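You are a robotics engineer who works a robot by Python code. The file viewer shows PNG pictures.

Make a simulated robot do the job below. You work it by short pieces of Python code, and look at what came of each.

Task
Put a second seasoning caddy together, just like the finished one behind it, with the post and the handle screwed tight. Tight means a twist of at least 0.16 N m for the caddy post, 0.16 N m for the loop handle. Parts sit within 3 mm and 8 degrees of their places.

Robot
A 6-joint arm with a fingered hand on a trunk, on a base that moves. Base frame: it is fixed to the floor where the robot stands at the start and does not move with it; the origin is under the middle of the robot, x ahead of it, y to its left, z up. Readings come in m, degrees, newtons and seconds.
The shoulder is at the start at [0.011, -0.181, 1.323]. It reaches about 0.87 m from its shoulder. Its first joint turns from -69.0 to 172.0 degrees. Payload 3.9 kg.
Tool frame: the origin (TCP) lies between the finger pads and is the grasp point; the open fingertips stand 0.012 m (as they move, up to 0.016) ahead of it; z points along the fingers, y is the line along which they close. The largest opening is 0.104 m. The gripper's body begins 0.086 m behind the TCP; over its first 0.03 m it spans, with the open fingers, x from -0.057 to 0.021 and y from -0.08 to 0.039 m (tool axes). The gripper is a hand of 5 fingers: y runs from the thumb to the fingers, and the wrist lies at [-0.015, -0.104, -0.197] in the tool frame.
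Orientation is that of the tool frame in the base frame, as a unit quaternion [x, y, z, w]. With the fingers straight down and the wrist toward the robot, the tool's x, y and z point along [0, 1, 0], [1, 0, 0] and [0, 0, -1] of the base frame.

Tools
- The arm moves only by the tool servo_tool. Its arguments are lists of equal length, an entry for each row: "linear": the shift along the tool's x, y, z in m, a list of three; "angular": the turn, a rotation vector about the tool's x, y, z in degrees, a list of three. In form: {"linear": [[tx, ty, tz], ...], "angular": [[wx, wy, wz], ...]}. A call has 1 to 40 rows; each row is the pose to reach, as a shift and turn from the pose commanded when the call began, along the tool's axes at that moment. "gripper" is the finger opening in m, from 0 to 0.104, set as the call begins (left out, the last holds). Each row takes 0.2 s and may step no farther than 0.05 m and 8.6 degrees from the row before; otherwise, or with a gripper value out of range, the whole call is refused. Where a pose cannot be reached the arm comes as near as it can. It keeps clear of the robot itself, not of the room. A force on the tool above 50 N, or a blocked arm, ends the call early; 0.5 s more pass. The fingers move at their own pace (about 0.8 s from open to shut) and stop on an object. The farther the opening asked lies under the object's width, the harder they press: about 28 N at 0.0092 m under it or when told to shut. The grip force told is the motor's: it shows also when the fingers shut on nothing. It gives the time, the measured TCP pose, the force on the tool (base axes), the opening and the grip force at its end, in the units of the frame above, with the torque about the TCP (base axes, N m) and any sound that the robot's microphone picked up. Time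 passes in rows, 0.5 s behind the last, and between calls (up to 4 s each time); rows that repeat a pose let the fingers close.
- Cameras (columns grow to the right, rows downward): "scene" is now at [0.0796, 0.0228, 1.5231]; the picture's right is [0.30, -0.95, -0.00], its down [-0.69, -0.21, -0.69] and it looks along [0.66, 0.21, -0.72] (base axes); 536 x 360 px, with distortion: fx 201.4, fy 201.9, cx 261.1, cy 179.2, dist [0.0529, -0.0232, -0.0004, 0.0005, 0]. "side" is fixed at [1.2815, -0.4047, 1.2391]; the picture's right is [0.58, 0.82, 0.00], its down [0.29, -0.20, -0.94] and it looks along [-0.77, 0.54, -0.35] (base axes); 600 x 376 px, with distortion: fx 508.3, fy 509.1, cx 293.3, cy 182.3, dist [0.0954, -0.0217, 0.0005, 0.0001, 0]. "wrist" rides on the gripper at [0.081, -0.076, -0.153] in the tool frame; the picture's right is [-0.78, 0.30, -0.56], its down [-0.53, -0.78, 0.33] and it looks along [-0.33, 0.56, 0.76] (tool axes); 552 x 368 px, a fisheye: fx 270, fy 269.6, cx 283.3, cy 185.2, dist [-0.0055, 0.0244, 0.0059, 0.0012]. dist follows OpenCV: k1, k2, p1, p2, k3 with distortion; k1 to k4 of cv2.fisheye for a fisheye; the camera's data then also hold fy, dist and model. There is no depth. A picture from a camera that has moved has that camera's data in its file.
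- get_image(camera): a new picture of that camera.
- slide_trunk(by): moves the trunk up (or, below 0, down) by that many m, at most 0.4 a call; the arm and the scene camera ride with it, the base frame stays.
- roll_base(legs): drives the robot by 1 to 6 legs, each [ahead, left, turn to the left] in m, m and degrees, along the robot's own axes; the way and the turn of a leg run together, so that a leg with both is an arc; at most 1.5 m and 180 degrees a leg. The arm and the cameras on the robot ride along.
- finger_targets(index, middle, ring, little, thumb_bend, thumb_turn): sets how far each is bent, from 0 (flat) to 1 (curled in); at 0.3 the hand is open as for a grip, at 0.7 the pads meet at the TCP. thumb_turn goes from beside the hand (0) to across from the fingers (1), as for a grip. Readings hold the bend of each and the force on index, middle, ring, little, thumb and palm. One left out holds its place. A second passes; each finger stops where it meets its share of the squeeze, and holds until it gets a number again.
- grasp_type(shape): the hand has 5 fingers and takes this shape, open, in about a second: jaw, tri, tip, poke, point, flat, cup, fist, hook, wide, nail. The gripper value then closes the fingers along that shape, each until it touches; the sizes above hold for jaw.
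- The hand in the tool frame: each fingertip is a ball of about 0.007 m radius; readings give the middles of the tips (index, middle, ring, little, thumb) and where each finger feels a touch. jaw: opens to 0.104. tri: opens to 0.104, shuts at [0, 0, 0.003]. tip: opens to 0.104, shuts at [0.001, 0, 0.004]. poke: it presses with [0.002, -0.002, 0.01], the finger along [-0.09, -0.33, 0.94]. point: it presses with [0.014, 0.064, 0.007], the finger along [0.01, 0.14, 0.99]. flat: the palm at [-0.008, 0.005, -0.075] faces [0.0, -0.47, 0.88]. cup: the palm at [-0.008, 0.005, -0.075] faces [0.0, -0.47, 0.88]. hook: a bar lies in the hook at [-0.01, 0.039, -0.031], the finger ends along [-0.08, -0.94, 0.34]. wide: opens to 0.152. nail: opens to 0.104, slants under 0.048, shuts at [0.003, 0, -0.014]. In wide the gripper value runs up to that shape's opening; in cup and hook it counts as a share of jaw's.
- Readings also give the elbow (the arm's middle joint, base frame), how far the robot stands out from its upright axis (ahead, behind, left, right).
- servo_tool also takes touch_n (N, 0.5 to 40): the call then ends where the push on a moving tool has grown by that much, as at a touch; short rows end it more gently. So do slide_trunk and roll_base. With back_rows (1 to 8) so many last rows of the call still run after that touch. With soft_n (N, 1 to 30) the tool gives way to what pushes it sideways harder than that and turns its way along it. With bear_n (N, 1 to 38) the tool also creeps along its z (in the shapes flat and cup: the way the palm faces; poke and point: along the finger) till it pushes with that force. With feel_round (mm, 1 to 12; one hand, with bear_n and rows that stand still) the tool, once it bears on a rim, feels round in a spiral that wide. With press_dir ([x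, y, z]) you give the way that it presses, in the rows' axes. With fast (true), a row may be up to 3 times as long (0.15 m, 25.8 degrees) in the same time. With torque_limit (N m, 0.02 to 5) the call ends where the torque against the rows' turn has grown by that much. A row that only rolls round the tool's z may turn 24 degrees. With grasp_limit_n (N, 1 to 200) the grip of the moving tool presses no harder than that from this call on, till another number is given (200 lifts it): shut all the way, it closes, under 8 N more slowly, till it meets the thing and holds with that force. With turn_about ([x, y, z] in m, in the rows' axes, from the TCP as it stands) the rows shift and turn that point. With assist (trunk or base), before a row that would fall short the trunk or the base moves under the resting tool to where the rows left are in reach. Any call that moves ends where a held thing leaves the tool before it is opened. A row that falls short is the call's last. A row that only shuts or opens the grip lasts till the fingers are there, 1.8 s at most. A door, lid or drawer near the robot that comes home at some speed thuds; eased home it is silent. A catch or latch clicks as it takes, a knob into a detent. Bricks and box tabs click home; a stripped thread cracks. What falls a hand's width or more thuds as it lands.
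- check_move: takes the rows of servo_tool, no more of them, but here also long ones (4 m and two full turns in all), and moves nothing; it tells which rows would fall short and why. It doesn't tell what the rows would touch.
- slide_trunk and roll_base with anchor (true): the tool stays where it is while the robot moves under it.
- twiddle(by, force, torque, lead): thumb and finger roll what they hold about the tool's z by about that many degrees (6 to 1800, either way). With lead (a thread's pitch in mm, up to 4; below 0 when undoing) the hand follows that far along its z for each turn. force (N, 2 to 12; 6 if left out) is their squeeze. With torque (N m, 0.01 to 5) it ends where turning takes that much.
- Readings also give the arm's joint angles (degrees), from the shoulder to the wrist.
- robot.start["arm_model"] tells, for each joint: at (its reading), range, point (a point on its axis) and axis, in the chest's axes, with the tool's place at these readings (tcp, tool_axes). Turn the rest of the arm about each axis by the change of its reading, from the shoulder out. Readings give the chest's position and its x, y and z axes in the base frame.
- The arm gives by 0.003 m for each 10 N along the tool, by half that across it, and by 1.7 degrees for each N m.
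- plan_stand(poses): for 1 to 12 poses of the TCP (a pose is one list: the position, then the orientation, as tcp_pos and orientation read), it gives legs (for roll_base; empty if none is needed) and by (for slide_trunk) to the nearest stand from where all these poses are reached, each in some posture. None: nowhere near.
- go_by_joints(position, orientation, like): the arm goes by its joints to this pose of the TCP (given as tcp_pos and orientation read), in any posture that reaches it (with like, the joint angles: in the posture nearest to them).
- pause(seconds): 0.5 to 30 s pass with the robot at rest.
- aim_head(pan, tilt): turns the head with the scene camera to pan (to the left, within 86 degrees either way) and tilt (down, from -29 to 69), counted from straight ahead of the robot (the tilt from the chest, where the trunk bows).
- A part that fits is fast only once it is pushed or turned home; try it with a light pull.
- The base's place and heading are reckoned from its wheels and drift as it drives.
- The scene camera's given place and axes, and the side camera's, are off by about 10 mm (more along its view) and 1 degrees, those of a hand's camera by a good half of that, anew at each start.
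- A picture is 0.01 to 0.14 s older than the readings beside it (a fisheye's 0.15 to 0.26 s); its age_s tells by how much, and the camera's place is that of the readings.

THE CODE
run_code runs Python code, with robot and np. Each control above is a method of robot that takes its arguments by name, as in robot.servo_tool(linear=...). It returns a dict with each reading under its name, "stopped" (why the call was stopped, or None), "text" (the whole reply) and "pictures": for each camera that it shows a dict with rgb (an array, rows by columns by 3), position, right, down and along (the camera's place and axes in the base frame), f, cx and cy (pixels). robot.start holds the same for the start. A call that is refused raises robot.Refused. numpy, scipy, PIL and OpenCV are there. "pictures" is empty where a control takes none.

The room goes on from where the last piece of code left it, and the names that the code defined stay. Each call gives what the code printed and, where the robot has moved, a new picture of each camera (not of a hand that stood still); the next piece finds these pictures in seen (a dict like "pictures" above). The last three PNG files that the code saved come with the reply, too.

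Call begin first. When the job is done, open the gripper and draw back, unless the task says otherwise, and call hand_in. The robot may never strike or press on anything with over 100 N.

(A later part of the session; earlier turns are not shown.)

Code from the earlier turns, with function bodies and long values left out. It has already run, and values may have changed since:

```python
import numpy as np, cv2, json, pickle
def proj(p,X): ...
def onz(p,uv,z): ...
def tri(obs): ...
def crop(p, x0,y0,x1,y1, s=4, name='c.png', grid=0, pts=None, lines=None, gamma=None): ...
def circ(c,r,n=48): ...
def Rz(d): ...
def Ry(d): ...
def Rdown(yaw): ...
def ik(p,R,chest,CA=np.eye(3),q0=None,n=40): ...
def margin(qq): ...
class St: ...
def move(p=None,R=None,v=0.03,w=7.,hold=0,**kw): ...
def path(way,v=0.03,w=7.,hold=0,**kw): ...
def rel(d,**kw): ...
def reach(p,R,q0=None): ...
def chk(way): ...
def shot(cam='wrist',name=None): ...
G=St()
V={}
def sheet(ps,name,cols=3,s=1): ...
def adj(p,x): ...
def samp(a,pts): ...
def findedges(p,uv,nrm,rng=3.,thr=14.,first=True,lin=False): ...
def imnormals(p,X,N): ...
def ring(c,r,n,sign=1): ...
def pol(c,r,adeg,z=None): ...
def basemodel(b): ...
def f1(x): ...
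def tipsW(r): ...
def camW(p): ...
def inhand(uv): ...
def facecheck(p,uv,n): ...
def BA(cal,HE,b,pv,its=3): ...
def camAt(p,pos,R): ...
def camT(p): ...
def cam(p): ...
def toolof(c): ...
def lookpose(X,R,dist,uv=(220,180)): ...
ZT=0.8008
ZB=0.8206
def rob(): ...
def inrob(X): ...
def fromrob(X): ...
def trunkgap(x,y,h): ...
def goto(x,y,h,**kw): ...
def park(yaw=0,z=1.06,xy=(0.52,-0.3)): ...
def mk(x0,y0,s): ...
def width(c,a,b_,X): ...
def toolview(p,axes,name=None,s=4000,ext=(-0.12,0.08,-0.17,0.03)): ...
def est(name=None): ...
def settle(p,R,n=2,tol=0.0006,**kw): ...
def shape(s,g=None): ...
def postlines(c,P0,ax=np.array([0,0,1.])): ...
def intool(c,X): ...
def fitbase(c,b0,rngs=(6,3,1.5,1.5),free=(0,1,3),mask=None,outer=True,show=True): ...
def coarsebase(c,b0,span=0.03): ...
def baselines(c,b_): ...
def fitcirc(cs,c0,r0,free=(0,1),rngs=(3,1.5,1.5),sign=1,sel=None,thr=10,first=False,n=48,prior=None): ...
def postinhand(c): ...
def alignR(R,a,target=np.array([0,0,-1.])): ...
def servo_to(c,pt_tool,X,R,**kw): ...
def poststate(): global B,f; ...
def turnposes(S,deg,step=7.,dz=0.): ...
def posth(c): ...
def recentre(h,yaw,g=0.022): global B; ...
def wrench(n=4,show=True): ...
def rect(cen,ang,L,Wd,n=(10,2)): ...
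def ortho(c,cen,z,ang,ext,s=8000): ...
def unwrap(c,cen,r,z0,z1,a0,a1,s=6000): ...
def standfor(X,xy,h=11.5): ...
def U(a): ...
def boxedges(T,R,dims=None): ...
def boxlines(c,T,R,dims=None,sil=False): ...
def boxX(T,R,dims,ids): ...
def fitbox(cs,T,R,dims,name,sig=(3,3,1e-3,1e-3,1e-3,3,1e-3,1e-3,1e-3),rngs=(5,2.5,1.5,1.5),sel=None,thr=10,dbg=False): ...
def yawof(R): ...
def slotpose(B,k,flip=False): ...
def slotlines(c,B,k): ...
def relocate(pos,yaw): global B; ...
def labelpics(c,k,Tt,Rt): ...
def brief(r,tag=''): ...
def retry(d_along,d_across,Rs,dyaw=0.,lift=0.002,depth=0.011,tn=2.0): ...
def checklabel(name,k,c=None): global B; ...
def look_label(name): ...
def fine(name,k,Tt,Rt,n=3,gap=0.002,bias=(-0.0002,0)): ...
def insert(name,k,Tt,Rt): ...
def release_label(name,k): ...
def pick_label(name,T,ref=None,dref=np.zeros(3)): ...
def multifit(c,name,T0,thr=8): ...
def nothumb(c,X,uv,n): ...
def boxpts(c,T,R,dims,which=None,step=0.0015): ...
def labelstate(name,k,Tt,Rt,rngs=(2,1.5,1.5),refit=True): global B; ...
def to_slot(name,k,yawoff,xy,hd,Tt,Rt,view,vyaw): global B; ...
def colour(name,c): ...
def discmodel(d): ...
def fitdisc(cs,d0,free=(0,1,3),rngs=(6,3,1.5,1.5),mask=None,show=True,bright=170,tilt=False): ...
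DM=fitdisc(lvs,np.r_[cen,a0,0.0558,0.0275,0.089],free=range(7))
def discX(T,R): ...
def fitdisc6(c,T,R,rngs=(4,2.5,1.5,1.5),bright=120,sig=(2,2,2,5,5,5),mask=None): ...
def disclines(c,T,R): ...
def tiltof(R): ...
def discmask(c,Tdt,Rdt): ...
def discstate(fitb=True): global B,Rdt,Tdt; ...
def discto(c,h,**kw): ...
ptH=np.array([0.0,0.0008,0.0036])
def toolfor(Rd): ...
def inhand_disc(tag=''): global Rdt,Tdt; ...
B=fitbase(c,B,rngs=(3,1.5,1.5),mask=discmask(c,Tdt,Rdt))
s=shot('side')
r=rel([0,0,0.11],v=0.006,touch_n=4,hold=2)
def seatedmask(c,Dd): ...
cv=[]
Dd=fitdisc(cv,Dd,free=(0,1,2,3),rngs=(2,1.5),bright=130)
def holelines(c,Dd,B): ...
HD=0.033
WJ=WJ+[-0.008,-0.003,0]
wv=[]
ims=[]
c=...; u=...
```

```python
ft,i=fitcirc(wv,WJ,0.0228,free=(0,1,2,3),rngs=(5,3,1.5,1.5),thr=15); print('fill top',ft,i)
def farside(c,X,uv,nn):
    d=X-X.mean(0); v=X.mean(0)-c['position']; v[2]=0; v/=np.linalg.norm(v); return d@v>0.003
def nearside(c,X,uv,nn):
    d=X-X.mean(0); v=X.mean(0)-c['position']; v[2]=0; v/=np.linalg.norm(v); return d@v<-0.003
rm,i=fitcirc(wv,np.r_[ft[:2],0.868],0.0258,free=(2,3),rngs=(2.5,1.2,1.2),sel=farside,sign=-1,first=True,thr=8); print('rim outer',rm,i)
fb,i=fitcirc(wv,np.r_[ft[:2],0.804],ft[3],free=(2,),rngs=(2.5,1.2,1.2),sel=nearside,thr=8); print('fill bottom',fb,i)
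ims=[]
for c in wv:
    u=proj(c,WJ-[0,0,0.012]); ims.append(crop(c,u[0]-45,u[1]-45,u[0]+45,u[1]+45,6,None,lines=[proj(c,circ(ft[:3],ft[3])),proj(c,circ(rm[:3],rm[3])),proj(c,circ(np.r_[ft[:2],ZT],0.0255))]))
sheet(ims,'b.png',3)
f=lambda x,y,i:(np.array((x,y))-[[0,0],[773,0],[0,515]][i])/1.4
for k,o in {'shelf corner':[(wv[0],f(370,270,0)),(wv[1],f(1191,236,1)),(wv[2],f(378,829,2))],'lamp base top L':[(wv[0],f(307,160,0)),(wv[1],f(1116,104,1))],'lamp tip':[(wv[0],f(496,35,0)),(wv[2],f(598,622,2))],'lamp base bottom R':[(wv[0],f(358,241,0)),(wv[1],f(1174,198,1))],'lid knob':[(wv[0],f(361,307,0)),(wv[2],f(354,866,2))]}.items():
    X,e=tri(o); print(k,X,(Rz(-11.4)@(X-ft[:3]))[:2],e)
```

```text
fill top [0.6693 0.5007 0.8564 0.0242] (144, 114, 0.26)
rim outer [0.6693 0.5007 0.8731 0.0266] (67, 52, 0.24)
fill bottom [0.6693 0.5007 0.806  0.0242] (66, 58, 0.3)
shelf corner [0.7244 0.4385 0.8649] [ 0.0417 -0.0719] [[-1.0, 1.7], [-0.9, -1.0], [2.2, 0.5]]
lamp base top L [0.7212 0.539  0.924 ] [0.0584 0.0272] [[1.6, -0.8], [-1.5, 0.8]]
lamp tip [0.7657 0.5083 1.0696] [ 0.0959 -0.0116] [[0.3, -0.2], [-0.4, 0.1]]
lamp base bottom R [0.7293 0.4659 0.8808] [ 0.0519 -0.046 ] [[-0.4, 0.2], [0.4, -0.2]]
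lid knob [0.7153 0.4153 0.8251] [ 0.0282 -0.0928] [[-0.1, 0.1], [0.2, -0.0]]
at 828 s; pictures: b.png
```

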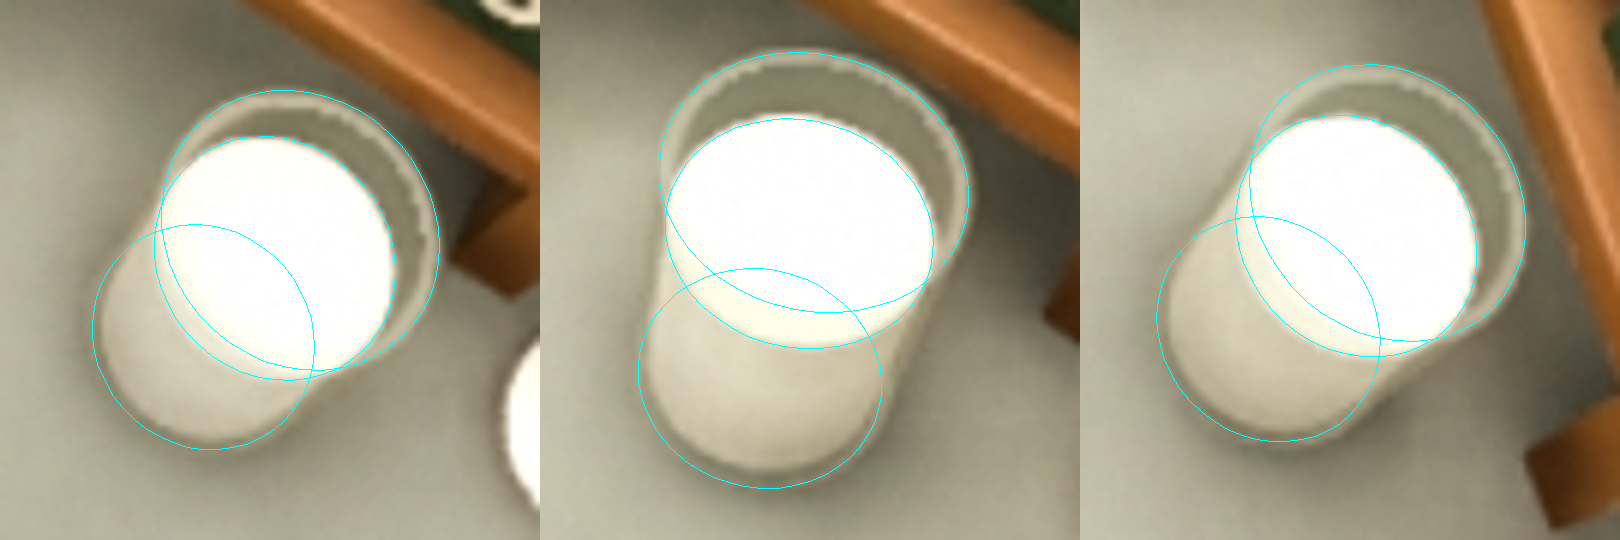

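```python
JR,JH=0.0263,0.0722
def handpts(g=0.06,shape='tri'):
    """spheres (x,y,z,r) that roughly cover the hand, tool frame"""
    e=(g-0.015)/2; S=[]
    def cap(a,b_,r,n=5):
        for t in np.linspace(0,1,n): S.append(np.r_[np.array(a)*(1-t)+np.array(b_)*t,r])
    def finger(x0,x1,pipy):
        mcp=(x0,0.027,-0.088); pip=(x0*0.8+x1*0.2,pipy+0.6*e,-0.038); dip=(x1,0.026+0.85*e,-0.012); tip=(x1,0.0145+e,0.004)
        cap(mcp,pip,0.0095); cap(pip,dip,0.009); cap(dip,tip,0.008,3)
    def curled(x0,x1,zl,y):
        cap((x0,y,-0.088),(x0,y+0.004,zl),0.0095); cap((x0,y+0.004,zl),(x1,-0.001,zl-0.002),0.009); cap((x1,-0.001,zl-0.002),(x1,-0.008,zl-0.026),0.008,3)
    if shape=='tri': finger(0.012,0.009,0.033); finger(-0.011,-0.009,0.041)
    else: finger(0.012,0.0,0.030); curled(-0.011,-0.009,-0.037,0.027)
    curled(-0.032,-0.026,-0.042,0.021); curled(-0.049,-0.038,-0.051,0.013)
    cap((0,-0.0145-e,0.003),(0,-0.024-0.95*e,-0.024),0.009,3); cap((0,-0.024-0.95*e,-0.024),(0,-0.036-0.55*e,-0.06),0.011); cap((0,-0.034-0.5*e,-0.066),(0,-0.03,-0.095),0.016,3)
    for x in (0.008,-0.012,-0.03,-0.044): cap((x,0.018,-0.094),(-0.015+(x+0.015)*0.55,-0.06,-0.13),0.016)
    cap((-0.015,-0.07,-0.147),(-0.015,-0.104,-0.197),0.033)
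    cap((0.01,-0.09,-0.165),(0.09,-0.08,-0.16),0.012); S.append(np.r_[0.093,-0.083,-0.163,0.025])
    return np.array(S)
J0=np.r_[ft[:2],ZT]
for yaw,th in ((-79,35),(-70,35),(-65,30),(-79,50),(101,-30)):
    R_=Rdown(yaw)@Ry(th); p_=J0+[0,0,JH-0.012]-R_@ptH
    H=handpts(0.068); W_=(p_+H[:,:3]@R_.T-J0)@Rz(11.4)
    print(yaw,th,'max toward shelf %.3f'%(W_[:,0]+H[:,3]).max(),'min z %.3f'%(W_[:,2]-H[:,3]).min())
    for hd in (-10,11.4,35):
        best=[]
        for xy in [(x,y) for x in (0.47,0.52,0.57,0.62,0.67) for y in (-0.15,-0.2,-0.25,-0.3,-0.35,-0.4,-0.45)]:
            if trunkgap(*standfor(J0,xy,hd))<0.05: continue
            qq,e=ik([xy[0],xy[1],0.865],Rdown(yaw-hd)@Ry(th),np.array([-0.028,0,1.322]),n=40); 
            if e<1: best.append((round(margin(qq)),xy,qq.round(0).tolist()))
        print('   hd',hd,sorted(best,reverse=True)[:2])
```

```text
-79 35 max toward shelf 0.015 min z 0.047
   hd -10 []
   hd 11.4 [(35, (0.62, -0.45), [32.0, 12.0, 0.0, 46.0, -34.0, -49.0, 115.0]), (31, (0.62, -0.4), [30.0, 8.0, 0.0, 51.0, -38.0, -53.0, 117.0])]
   hd 35 [(34, (0.47, -0.45), [10.0, 11.0, 0.0, 78.0, -37.0, -77.0, 130.0]), (33, (0.52, -0.45), [20.0, 10.0, 0.0, 65.0, -39.0, -74.0, 131.0])]
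-70 35 max toward shelf 0.022 min z 0.047
   hd -10 []
   hd 11.4 [(38, (0.62, -0.45), [29.0, 15.0, 0.0, 50.0, -25.0, -44.0, 103.0]), (33, (0.62, -0.4), [27.0, 10.0, 0.0, 56.0, -30.0, -48.0, 106.0])]
   hd 35 [(37, (0.47, -0.45), [6.0, 14.0, 0.0, 83.0, -33.0, -71.0, 124.0]), (35, (0.52, -0.45), [15.0, 12.0, 0.0, 71.0, -35.0, -68.0, 124.0])]
-65 30 max toward shelf 0.025 min z 0.047
   hd -10 []
   hd 11.4 [(38, (0.62, -0.45), [31.0, 15.0, 0.0, 50.0, -20.0, -46.0, 92.0]), (33, (0.62, -0.4), [28.0, 10.0, 0.0, 56.0, -25.0, -50.0, 95.0])]
   hd 35 [(38, (0.47, -0.45), [6.0, 15.0, 0.0, 84.0, -28.0, -73.0, 115.0]), (36, (0.52, -0.45), [16.0, 13.0, 0.0, 72.0, -30.0, -69.0, 115.0])]
-79 50 max toward shelf 0.014 min z 0.045
   hd -10 []
   hd 11.4 [(34, (0.62, -0.45), [25.0, 14.0, 0.0, 47.0, -47.0, -35.0, 138.0]), (32, (0.62, -0.4), [23.0, 9.0, 0.0, 52.0, -50.0, -39.0, 138.0])]
   hd 35 [(24, (0.47, -0.45), [4.0, 11.0, 0.0, 77.0, -49.0, -65.0, 148.0]), (22, (0.52, -0.4), [13.0, 4.0, 0.0, 67.0, -57.0, -65.0, 150.0])]
101 -30 max toward shelf 0.025 min z 0.047
   hd -10 []
   hd 11.4 [(40, (0.62, -0.3), [44.0, 19.0, 0.0, 43.0, 58.0, -75.0, -120.0]), (37, (0.62, -0.25), [39.0, 14.0, 0.0, 54.0, 54.0, -75.0, -113.0])]
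   hd 35 [(59, (0.47, -0.45), [3.0, 47.0, 0.0, 85.0, 78.0, -54.0, -90.0]), (55, (0.52, -0.4), [12.0, 35.0, 0.0, 83.0, 64.0, -60.0, -87.0])]
at 828 s; pictures: none, as the robot has not moved
```

```python
import inspect
from PIL import Image
for cn in ['scene','side','wrist']:
    p=shot(cn); V['now_'+cn]=p
    Image.fromarray(p['rgb']).resize((p['rgb'].shape[1]*2,p['rgb'].shape[0]*2),Image.LANCZOS).save('n_%s.png'%cn)
print(G.last['text'])
print(B,Dd,J0)
```

```text
clock: 827.7
tcp_pos: [0.6746, 0.4106, 0.9618]
orientation: [0.302, 0.953, -0.002, -0.002]
contact_force: [0.1, 1.0, -0.3]
mean force: [0.22, 0.32, -0.2]
moment: [0.01, -0.01, 0.01]
gripper_width: 0.071
grip_force: 0.0
shape: tri
bend: [0.43, 0.43, 0.95, 0.96, 0.43, 0.99]
finger forces: [0.0, 0.0, 0.1, 0.0, 0.0, 0.1]
fingertips: [[0.0081, 0.0425, 0.0042], [-0.0094, 0.042, 0.0042], [-0.0243, -0.0067, -0.0556], [-0.0367, -0.008, -0.0622], [0.0, -0.0428, 0.0029]]
joint angles: [39.9, 27.1, 0.0, 67.9, 50.8, -86.2, -49.8]
elbow: [0.3198, 0.3836, 1.115]
joints allow a turn about the tool's z of: [160.0, -30.0]
trunk travel left (down, up): [-0.425, 0.032]
robot x, y, heading: [0.0345, 0.6632, 11.4]
stands out: [0.64, 0.303, 0.297, 0.506]
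chest position: [0.0084, 0.6523, 1.3226]
chest axes: [[0.9801, 0.1986, -0.0049], [-0.1986, 0.9801, 0.0032], [0.0055, -0.0022, 1.0]]
head pan, tilt: [-14.9, 48.1]
[ 0.5265 -0.0472  0.8206 11.45    0.0558  0.0277  0.1075] [ 0.526  -0.048   0.8531 11.3064  0.0561  0.0275  0.0901] [0.6693 0.5007 0.8008]
at 828 s; pictures: n_scene.png, n_side.png, n_wrist.png
```

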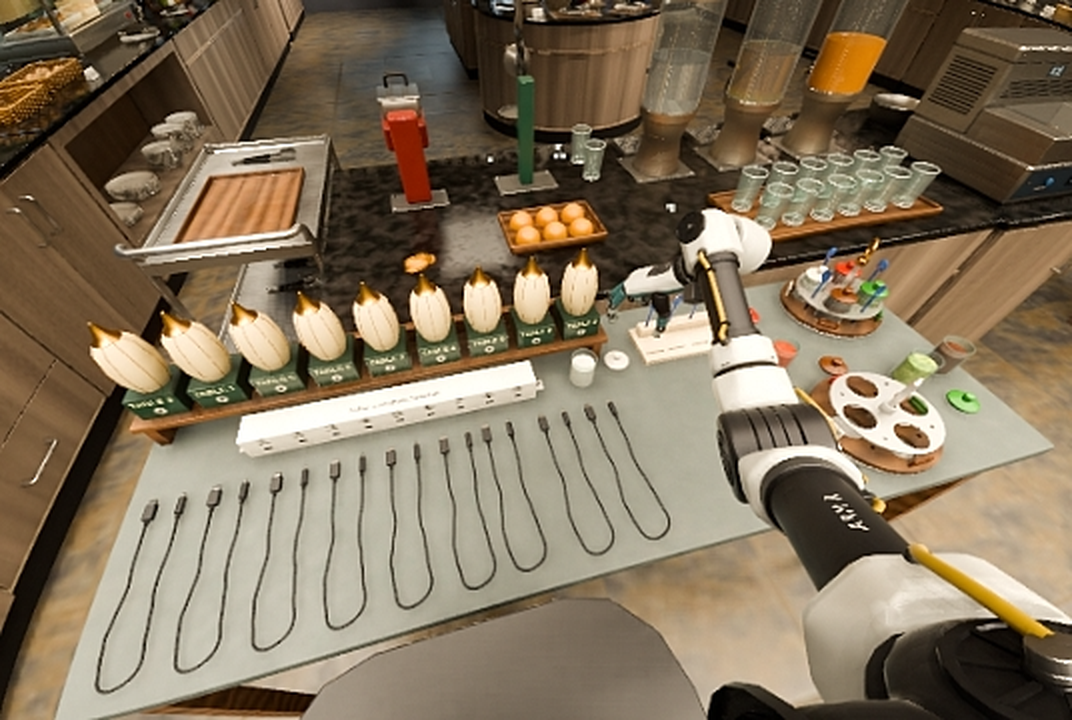

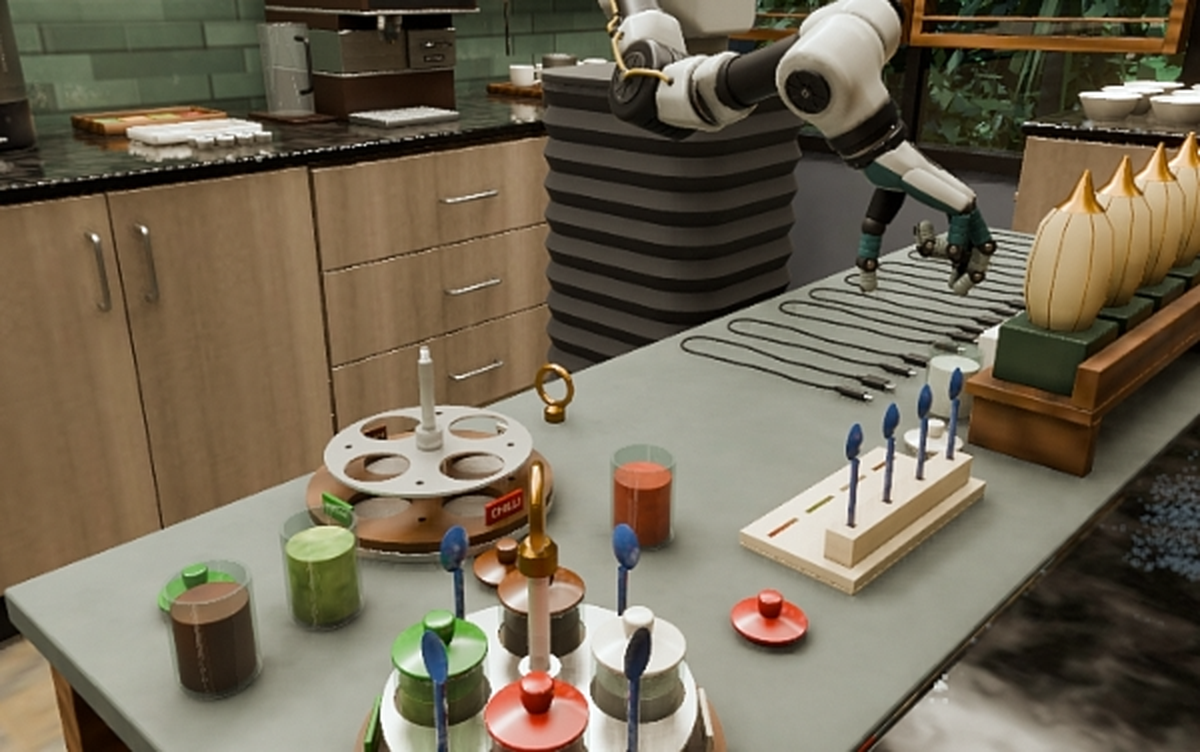

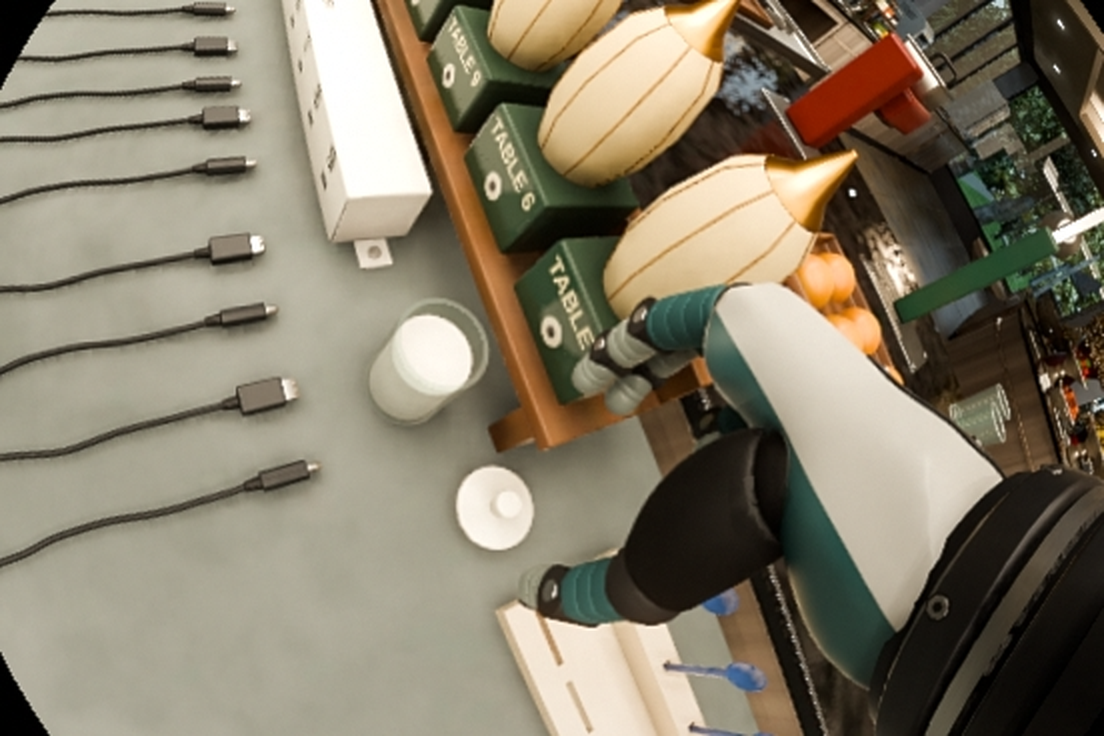

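```python
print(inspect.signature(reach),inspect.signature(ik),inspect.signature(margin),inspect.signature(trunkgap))
print(reach(G.p,G.R))
def well(k,Dd_=None,h=0.):
    d=Dd if Dd_ is None else Dd_
    return np.r_[d[:2]+0.056*U(d[3]+90*k)[:2],ZB+h]
def cyl_d(P,c,r,z0,z1):
    dr=np.hypot(P[:,0]-c[0],P[:,1]-c[1])-r; dz=np.maximum(z0-P[:,2],P[:,2]-z1)
    return np.where((dr>0)&(dz>0),np.hypot(dr,dz),np.maximum(dr,dz))-P[:,3]
def handw(p,R,g,sh='tri'):
    S=handpts(g,sh); return np.c_[S[:,:3]@R.T+p,S[:,3]]
def caddy_clear(p,R,g,sh='tri',jars=(),lids=(),spoons=(),handle=False):
    P=handw(p,R,g,sh); out={}
    out['post']=cyl_d(P,Dd,0.0055,ZB,ZB+0.127).min(); out['disc']=cyl_d(P,Dd,0.09,ZB,ZB+0.033).min(); out['hub']=cyl_d(P,Dd,0.012,ZB,ZB+0.049).min()
    for k in jars: out['j%d'%k]=cyl_d(P,well(k),JR,ZB,ZB+0.064).min()
    for k in lids: out['l%d'%k]=min(cyl_d(P,well(k),0.027,ZB,ZB+0.072).min(),cyl_d(P,well(k),0.008,ZB,ZB+0.085).min())
    for k in spoons: out['s%d'%k]=cyl_d(P,Dd[:2]+0.072*U(Dd[3]+45+90*k)[:2],0.01,ZB+0.08,ZB+0.112).min()
    return {k:round(float(v)*1000) for k,v in out.items()}
for t in (-20,-30):
  for yaw in (11,26,41,56,71,86,101):
    R=Rdown(yaw)@Ry(t); p=well(1,h=0.052)-R@ptH
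    print(t,yaw,caddy_clear(p,R,0.068))
```

```text
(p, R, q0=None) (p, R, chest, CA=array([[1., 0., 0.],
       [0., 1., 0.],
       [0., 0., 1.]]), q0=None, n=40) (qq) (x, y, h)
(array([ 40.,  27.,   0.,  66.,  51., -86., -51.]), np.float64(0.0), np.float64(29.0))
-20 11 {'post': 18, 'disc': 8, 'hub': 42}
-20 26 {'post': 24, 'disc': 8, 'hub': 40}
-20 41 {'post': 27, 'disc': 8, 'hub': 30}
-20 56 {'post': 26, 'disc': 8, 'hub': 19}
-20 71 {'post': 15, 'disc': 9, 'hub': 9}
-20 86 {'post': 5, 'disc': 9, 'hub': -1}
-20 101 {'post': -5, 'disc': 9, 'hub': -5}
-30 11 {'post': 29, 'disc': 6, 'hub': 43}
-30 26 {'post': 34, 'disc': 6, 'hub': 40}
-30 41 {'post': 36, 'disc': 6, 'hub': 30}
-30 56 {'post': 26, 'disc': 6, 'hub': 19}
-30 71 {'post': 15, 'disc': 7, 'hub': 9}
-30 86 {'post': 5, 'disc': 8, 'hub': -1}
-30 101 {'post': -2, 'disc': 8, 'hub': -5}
at 828 s; pictures: none, as the robot has not moved
```

```python
def rr(xy,z,yaw_rel,Rt):
    o,h=rob(); p=fromrob([xy[0],xy[1],z]); R=Rdown(h+yaw_rel)@Rt
    q,e,m=reach(p,R); return q,e,m
def cm(p,R):
    d=G.R.T@(np.array(p)-G.p); from scipy.spatial.transform import Rotation as Ro
    a=Ro.from_matrix(G.R.T@R).as_rotvec(degrees=True)
    return robot.check_move(linear=[d.tolist()],angular=[a.tolist()])['text']
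for yr in (90,75,60,45,30,15,0):
    print('yawrel',yr,[ (xy,)+tuple(np.round(rr(xy,0.87,yr,Ry(-30))[1:],3).tolist()) for xy in [(0.5,-0.2),(0.5,-0.3),(0.5,-0.42),(0.58,-0.2),(0.58,-0.3),(0.58,-0.42),(0.64,-0.3)]])
print(inrob(J0))
```

```text
yawrel 90 [((0.5, -0.2), 0.0, 35.0), ((0.5, -0.3), 0.0, 39.0), ((0.5, -0.42), 0.0, 37.0), ((0.58, -0.2), 0.0, 33.0), ((0.58, -0.3), 0.0, 37.0), ((0.58, -0.42), 3.4, 21.0), ((0.64, -0.3), 0.5, 18.0)]
yawrel 75 [((0.5, -0.2), 0.1, 31.0), ((0.5, -0.3), 0.0, 47.0), ((0.5, -0.42), 0.0, 51.0), ((0.58, -0.2), 0.0, 29.0), ((0.58, -0.3), 0.0, 43.0), ((0.58, -0.42), 0.0, 45.0), ((0.64, -0.3), 0.0, 39.0)]
yawrel 60 [((0.5, -0.2), 0.0, 24.0), ((0.5, -0.3), 0.0, 43.0), ((0.5, -0.42), 0.0, 55.0), ((0.58, -0.2), 0.0, 24.0), ((0.58, -0.3), 0.0, 39.0), ((0.58, -0.42), 0.0, 52.0), ((0.64, -0.3), 0.0, 36.0)]
yawrel 45 [((0.5, -0.2), 0.0, 17.0), ((0.5, -0.3), 0.0, 37.0), ((0.5, -0.42), 0.0, 51.0), ((0.58, -0.2), 0.0, 19.0), ((0.58, -0.3), 0.0, 33.0), ((0.58, -0.42), 0.1, 48.0), ((0.64, -0.3), 0.0, 31.0)]
yawrel 30 [((0.5, -0.2), 0.0, 11.0), ((0.5, -0.3), 0.0, 29.0), ((0.5, -0.42), 0.0, 50.0), ((0.58, -0.2), 0.0, 14.0), ((0.58, -0.3), 0.1, 28.0), ((0.58, -0.42), 0.0, 43.0), ((0.64, -0.3), 0.0, 27.0)]
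yawrel 15 [((0.5, -0.2), 0.0, 7.0), ((0.5, -0.3), 0.1, 23.0), ((0.5, -0.42), 0.0, 43.0), ((0.58, -0.2), 0.0, 10.0), ((0.58, -0.3), 0.0, 23.0), ((0.58, -0.42), 0.0, 39.0), ((0.64, -0.3), 0.0, 23.0)]
yawrel 0 [((0.5, -0.2), 0.0, 4.0), ((0.5, -0.3), 0.0, 19.0), ((0.5, -0.42), 0.0, 38.0), ((0.58, -0.2), 0.0, 9.0), ((0.58, -0.3), 0.0, 20.0), ((0.58, -0.42), 0.0, 35.0), ((0.64, -0.3), 0.0, 21.0)]
[ 0.5902 -0.2848  0.8008]
at 828 s; pictures: none, as the robot has not moved
```

```python
RJ=Rdown(101.5)@Ry(-30)
PJ=J0+[0,0,JH-0.012]
pre=PJ-RJ@ptH-0.07*RJ[:,2]
print(pre, cm(pre,RJ))
r=path([(G.p+[-0.07,-0.01,0.0],G.R),(pre+[-0.03,0,0.03],RJ),(pre,RJ)],v=0.02,w=6,hold=4,gripper=0.075)
c=est(); V['wj1']=c
x,q=fitcirc(c,J0+[0,0,0.0555],0.024,rngs=(8,4,2,1.5)); print(x,q)
crop(c,0,0,552,368,2,'a.png',lines=[proj(c,circ(x[:3],0.024)),proj(c,circ([x[0],x[1],ZT+JH],JR)),proj(c,circ([x[0],x[1],ZT],JR))])
```

```text
[0.6334 0.4926 0.9247] every row is in reach
fingertips at the last pose, as now bent (base frame): [[0.621, 0.535, 0.918], [0.635, 0.537, 0.926], [0.629, 0.486, 0.987], [0.636, 0.487, 0.998], [0.644, 0.453, 0.923]]
 t832 p [0.6332 0.4944 0.925 ] yaw101.6 F [0.0, 0.0, -0.5] w 0.0763 ff [0.0, 0.0, 0.0, 0.0, 0.0, 0.1]   | mean force: [0.1, -0.36, -0.13]
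[0.6681 0.4991 0.8563 0.024 ] (48, 43, 0.2)
at 832 s; pictures: scene, wrist, side, a.png
```

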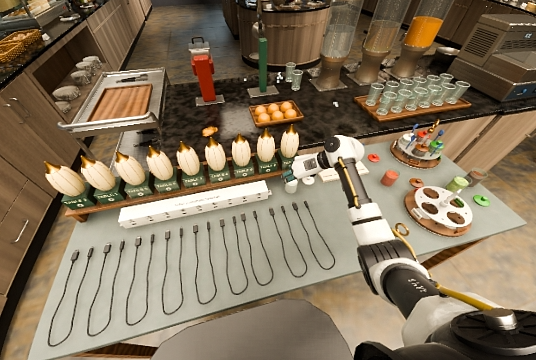

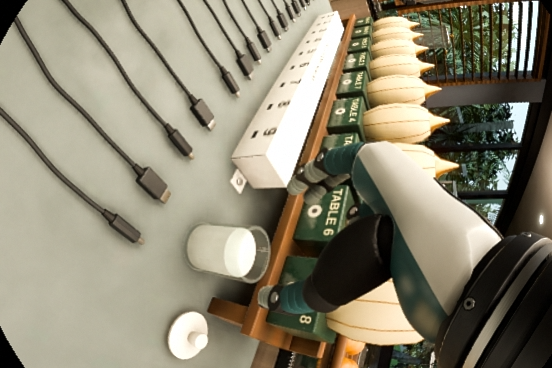

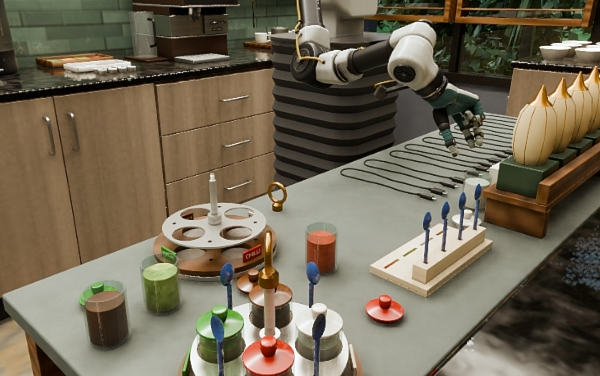

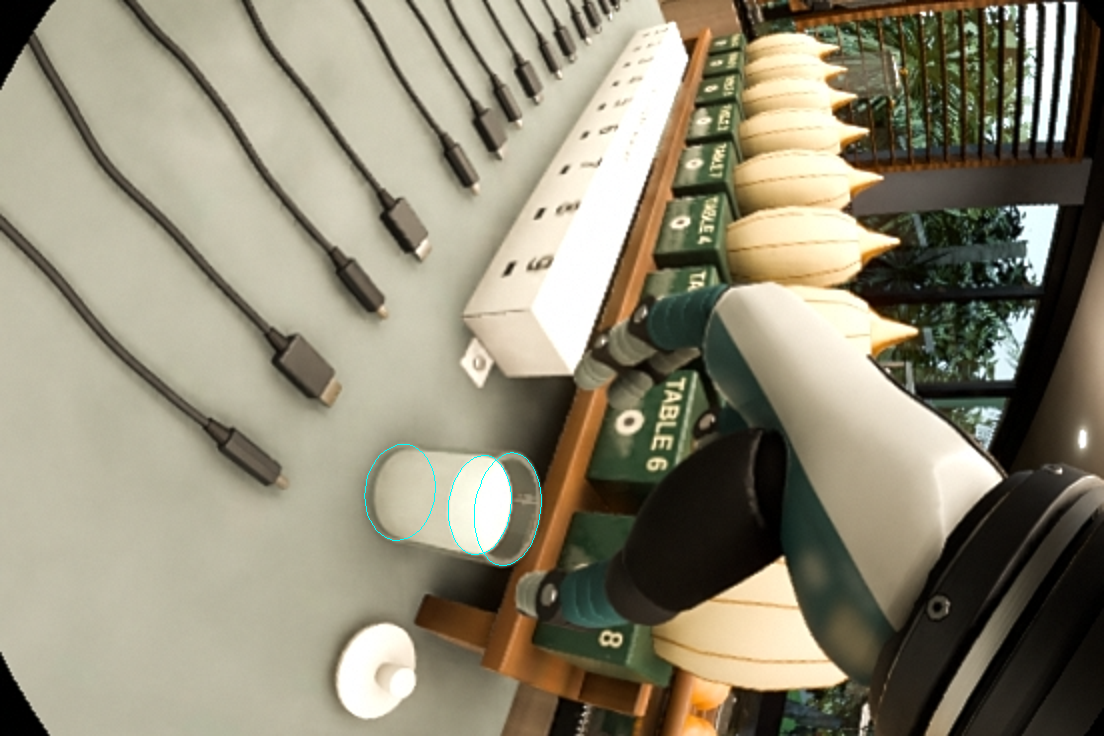

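```python
J0=np.r_[x[:2],ZT]
c0=cam(V['now_wrist'])
print('white lid knob',tri([c0,c],[(254,251.5),(200.3,340.3)]))
PJ=J0+[0,0,JH-0.013]
r=servo_to(c,ptH,PJ-0.02*RJ[:,2],RJ,v=0.008,touch_n=3,hold=3); print(r['stopped'])
c=est(); x,q=fitcirc(c,J0+[0,0,0.0555],0.024,rngs=(4,2,1.5),sel=lambda c,X,uv,nn:~inhand(uv)); print(x,q)
x3,q3=fitcirc(c,x[:3],0.024,free=(0,1,2),rngs=(2,1.5),sel=lambda c,X,uv,nn:~inhand(uv)); print(x3,q3)
crop(c,150,100,400,368,4,'a.png',lines=[proj(c,circ(x[:3],0.024)),proj(c,circ([x[0],x[1],ZT+JH],JR)),proj(c,circ([x[0],x[1],ZT],JR))])
```

```text
Traceback (most recent call last):
  File "code88", line 3, in <module>
    print('white lid knob',tri([c0,c],[(254,251.5),(200.3,340.3)]))
                           ~~~^^^^^^^^^^^^^^^^^^^^^^^^^^^^^^^^^^^^
TypeError: tri() takes 1 positional argument but 2 were given
at 832 s; pictures: none, as the robot has not moved
```

```python
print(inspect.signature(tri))
try: print('white lid knob',tri([(c0,(254,251.5)),(c,(200.3,340.3))]))
except Exception as e: print(e)
PJ=J0+[0,0,JH-0.013]
r=servo_to(c,ptH,PJ-0.02*RJ[:,2],RJ,v=0.008,touch_n=3,hold=3); print(r['stopped'])
c=est(); x,q=fitcirc(c,J0+[0,0,0.0555],0.024,rngs=(4,2,1.5),sel=lambda c,X,uv,nn:~inhand(uv)); print(x,q)
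x3,q3=fitcirc(c,x[:3],0.024,free=(0,1,2),rngs=(2,1.5),sel=lambda c,X,uv,nn:~inhand(uv)); print(x3,q3)
crop(c,150,100,400,368,4,'a.png',lines=[proj(c,circ(x[:3],0.024)),proj(c,circ([x[0],x[1],ZT+JH],JR)),proj(c,circ([x[0],x[1],ZT],JR))])
```

```text
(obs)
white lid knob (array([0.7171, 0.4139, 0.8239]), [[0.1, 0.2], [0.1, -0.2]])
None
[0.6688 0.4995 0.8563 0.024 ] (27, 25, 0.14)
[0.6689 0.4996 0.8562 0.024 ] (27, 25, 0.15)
at 835 s; pictures: scene, wrist, side, a.png
```

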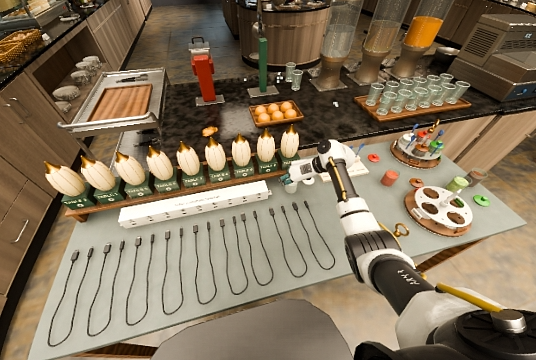

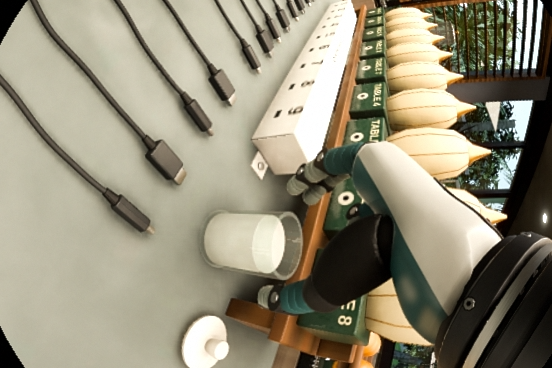

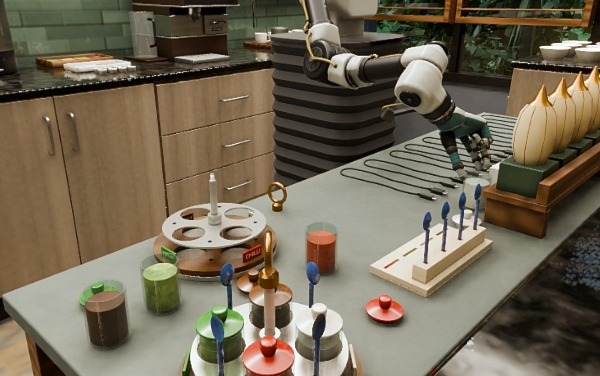

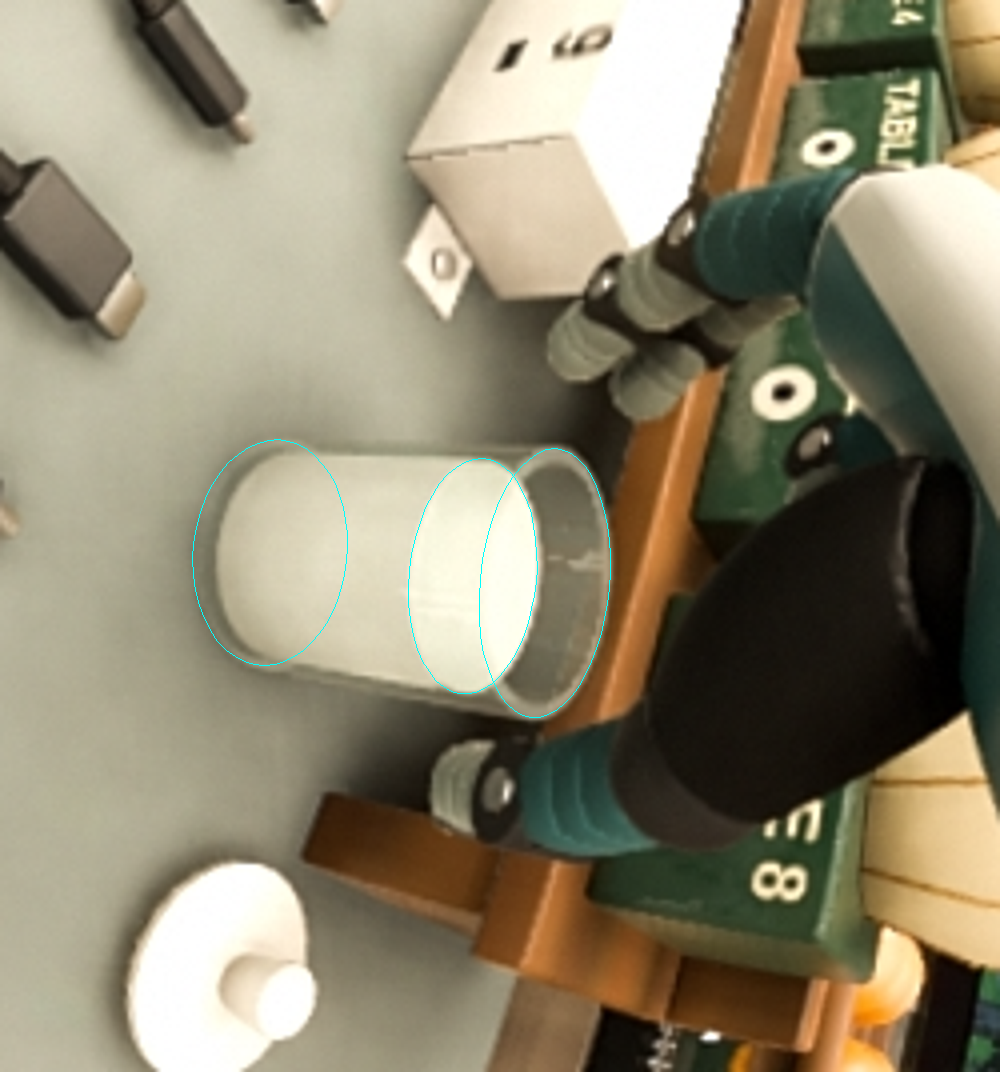

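```python
J0=np.r_[x[:2],ZT]; PJ=J0+[0,0,JH-0.013]
r=servo_to(c,ptH,PJ,RJ,v=0.005,touch_n=2.5,hold=3); print(r['stopped'])
r=move(gripper=0.060,hold=4,grasp_limit_n=7)
c=est(); x,q=fitcirc(c,J0+[0,0,0.0555],0.024,rngs=(4,2,1.5),sel=lambda c,X,uv,nn:~inhand(uv)); print(x,q,'jar axis at pinch height in tool',intool(c,np.r_[x[:2],PJ[2]]))
print(r['fingertips'])
crop(c,180,130,380,330,5,'a.png',lines=[proj(c,circ(x[:3],0.024)),proj(c,circ([x[0],x[1],ZT+JH],JR)),proj(c,circ([x[0],x[1],ZT],JR))])
```

```text
None
 t838 p [0.6667 0.4957 0.8637] yaw101.1 F [0.3, 0.2, 0.0] w 0.0604 ff [0.0, 0.0, 0.0, 0.0, 0.0, 0.0]   | mean force: [0.01, -0.02, 0.11]
[0.6677 0.4984 0.8563 0.024 ] (10, 10, 0.16) jar axis at pinch height in tool [0.0008 0.0018 0.0038]
[[0.0091, 0.0366, 0.0045], [-0.0094, 0.0376, 0.0035], [-0.0252, -0.0075, -0.0554], [-0.0361, -0.0087, -0.0612], [0.0004, -0.0375, 0.0026]]
at 839 s; pictures: scene, wrist, side, a.png
```

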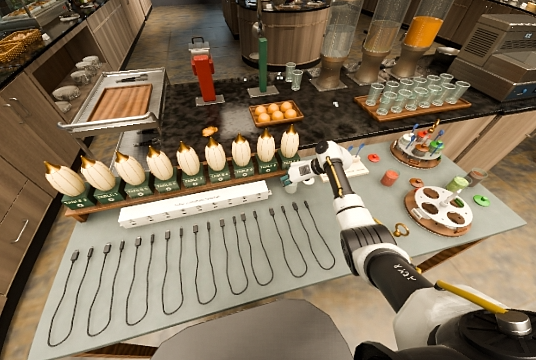

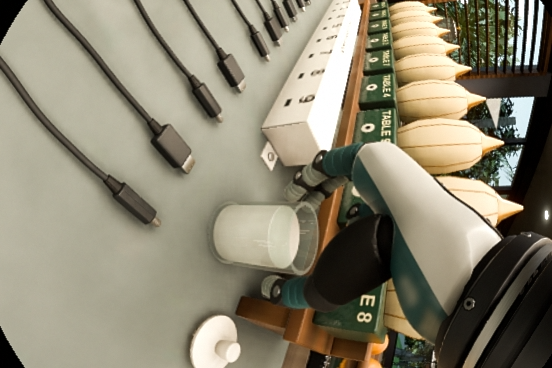

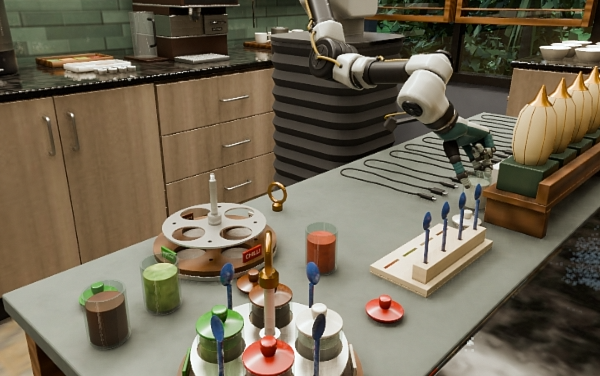

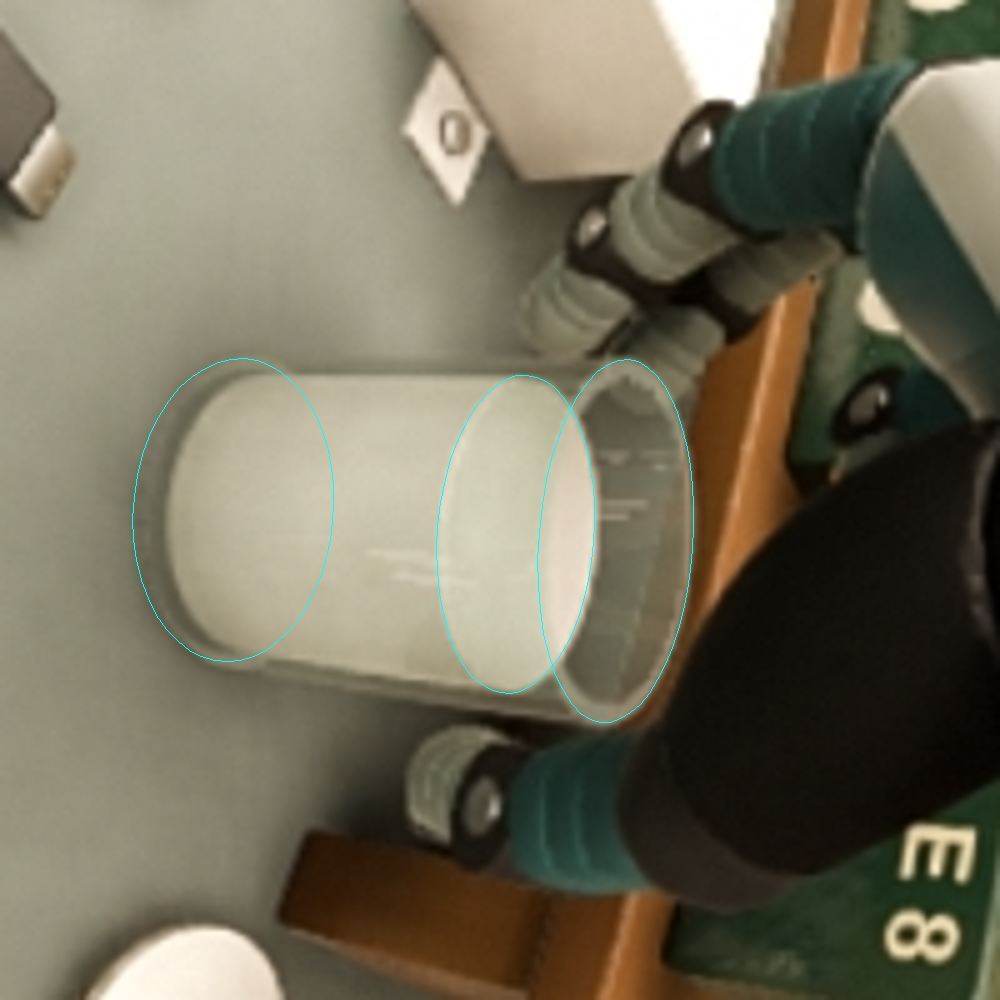

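```python
rel(0.001*RJ[:,1],quiet=True)
r=move(gripper=0.0,hold=6,grasp_limit_n=7)
r=move(gripper=0.0,hold=4,grasp_limit_n=12)
cj0=est()
print(r['fingertips'])
r=rel([0,0,0.012],v=0.003,hold=4)
cj1=est()
x=np.r_[J0[:2],ZT+0.0555]
sheet([cj0['rgb'][160:320,190:350],cj1['rgb'][160:320,190:350]],'a.png',2,4)
```

```text
t841 p [0.666  0.4957 0.8628] yaw101.1 F [0.4, 0.9, 0.4] w 0.0465 ff [3.7, 3.3, 0.0, 0.0, 6.3, 0.0]   | mean force: [-0.18, 0.47, -0.25]
 t842 p [0.6659 0.4958 0.8628] yaw101.1 F [-0.8, 0.5, -0.2] w 0.045 ff [6.0, 6.2, 0.0, 0.0, 11.1, 0.0]   | mean force: [-0.22, 0.24, 0.22]
[[0.0088, 0.0294, 0.0036], [-0.0085, 0.0313, 0.0036], [-0.0251, -0.0043, -0.0648], [-0.0372, -0.0052, -0.0702], [-0.0003, -0.0308, 0.0029]]
 t844 p [0.6656 0.4978 0.8756] yaw101.1 F [-0.3, 0.0, -2.0] w 0.0442 ff [5.8, 6.0, 0.0, 0.1, 11.2, 0.1]   | mean force: [-0.08, -0.15, -1.53]
at 844 s; pictures: scene, wrist, side, a.png
```

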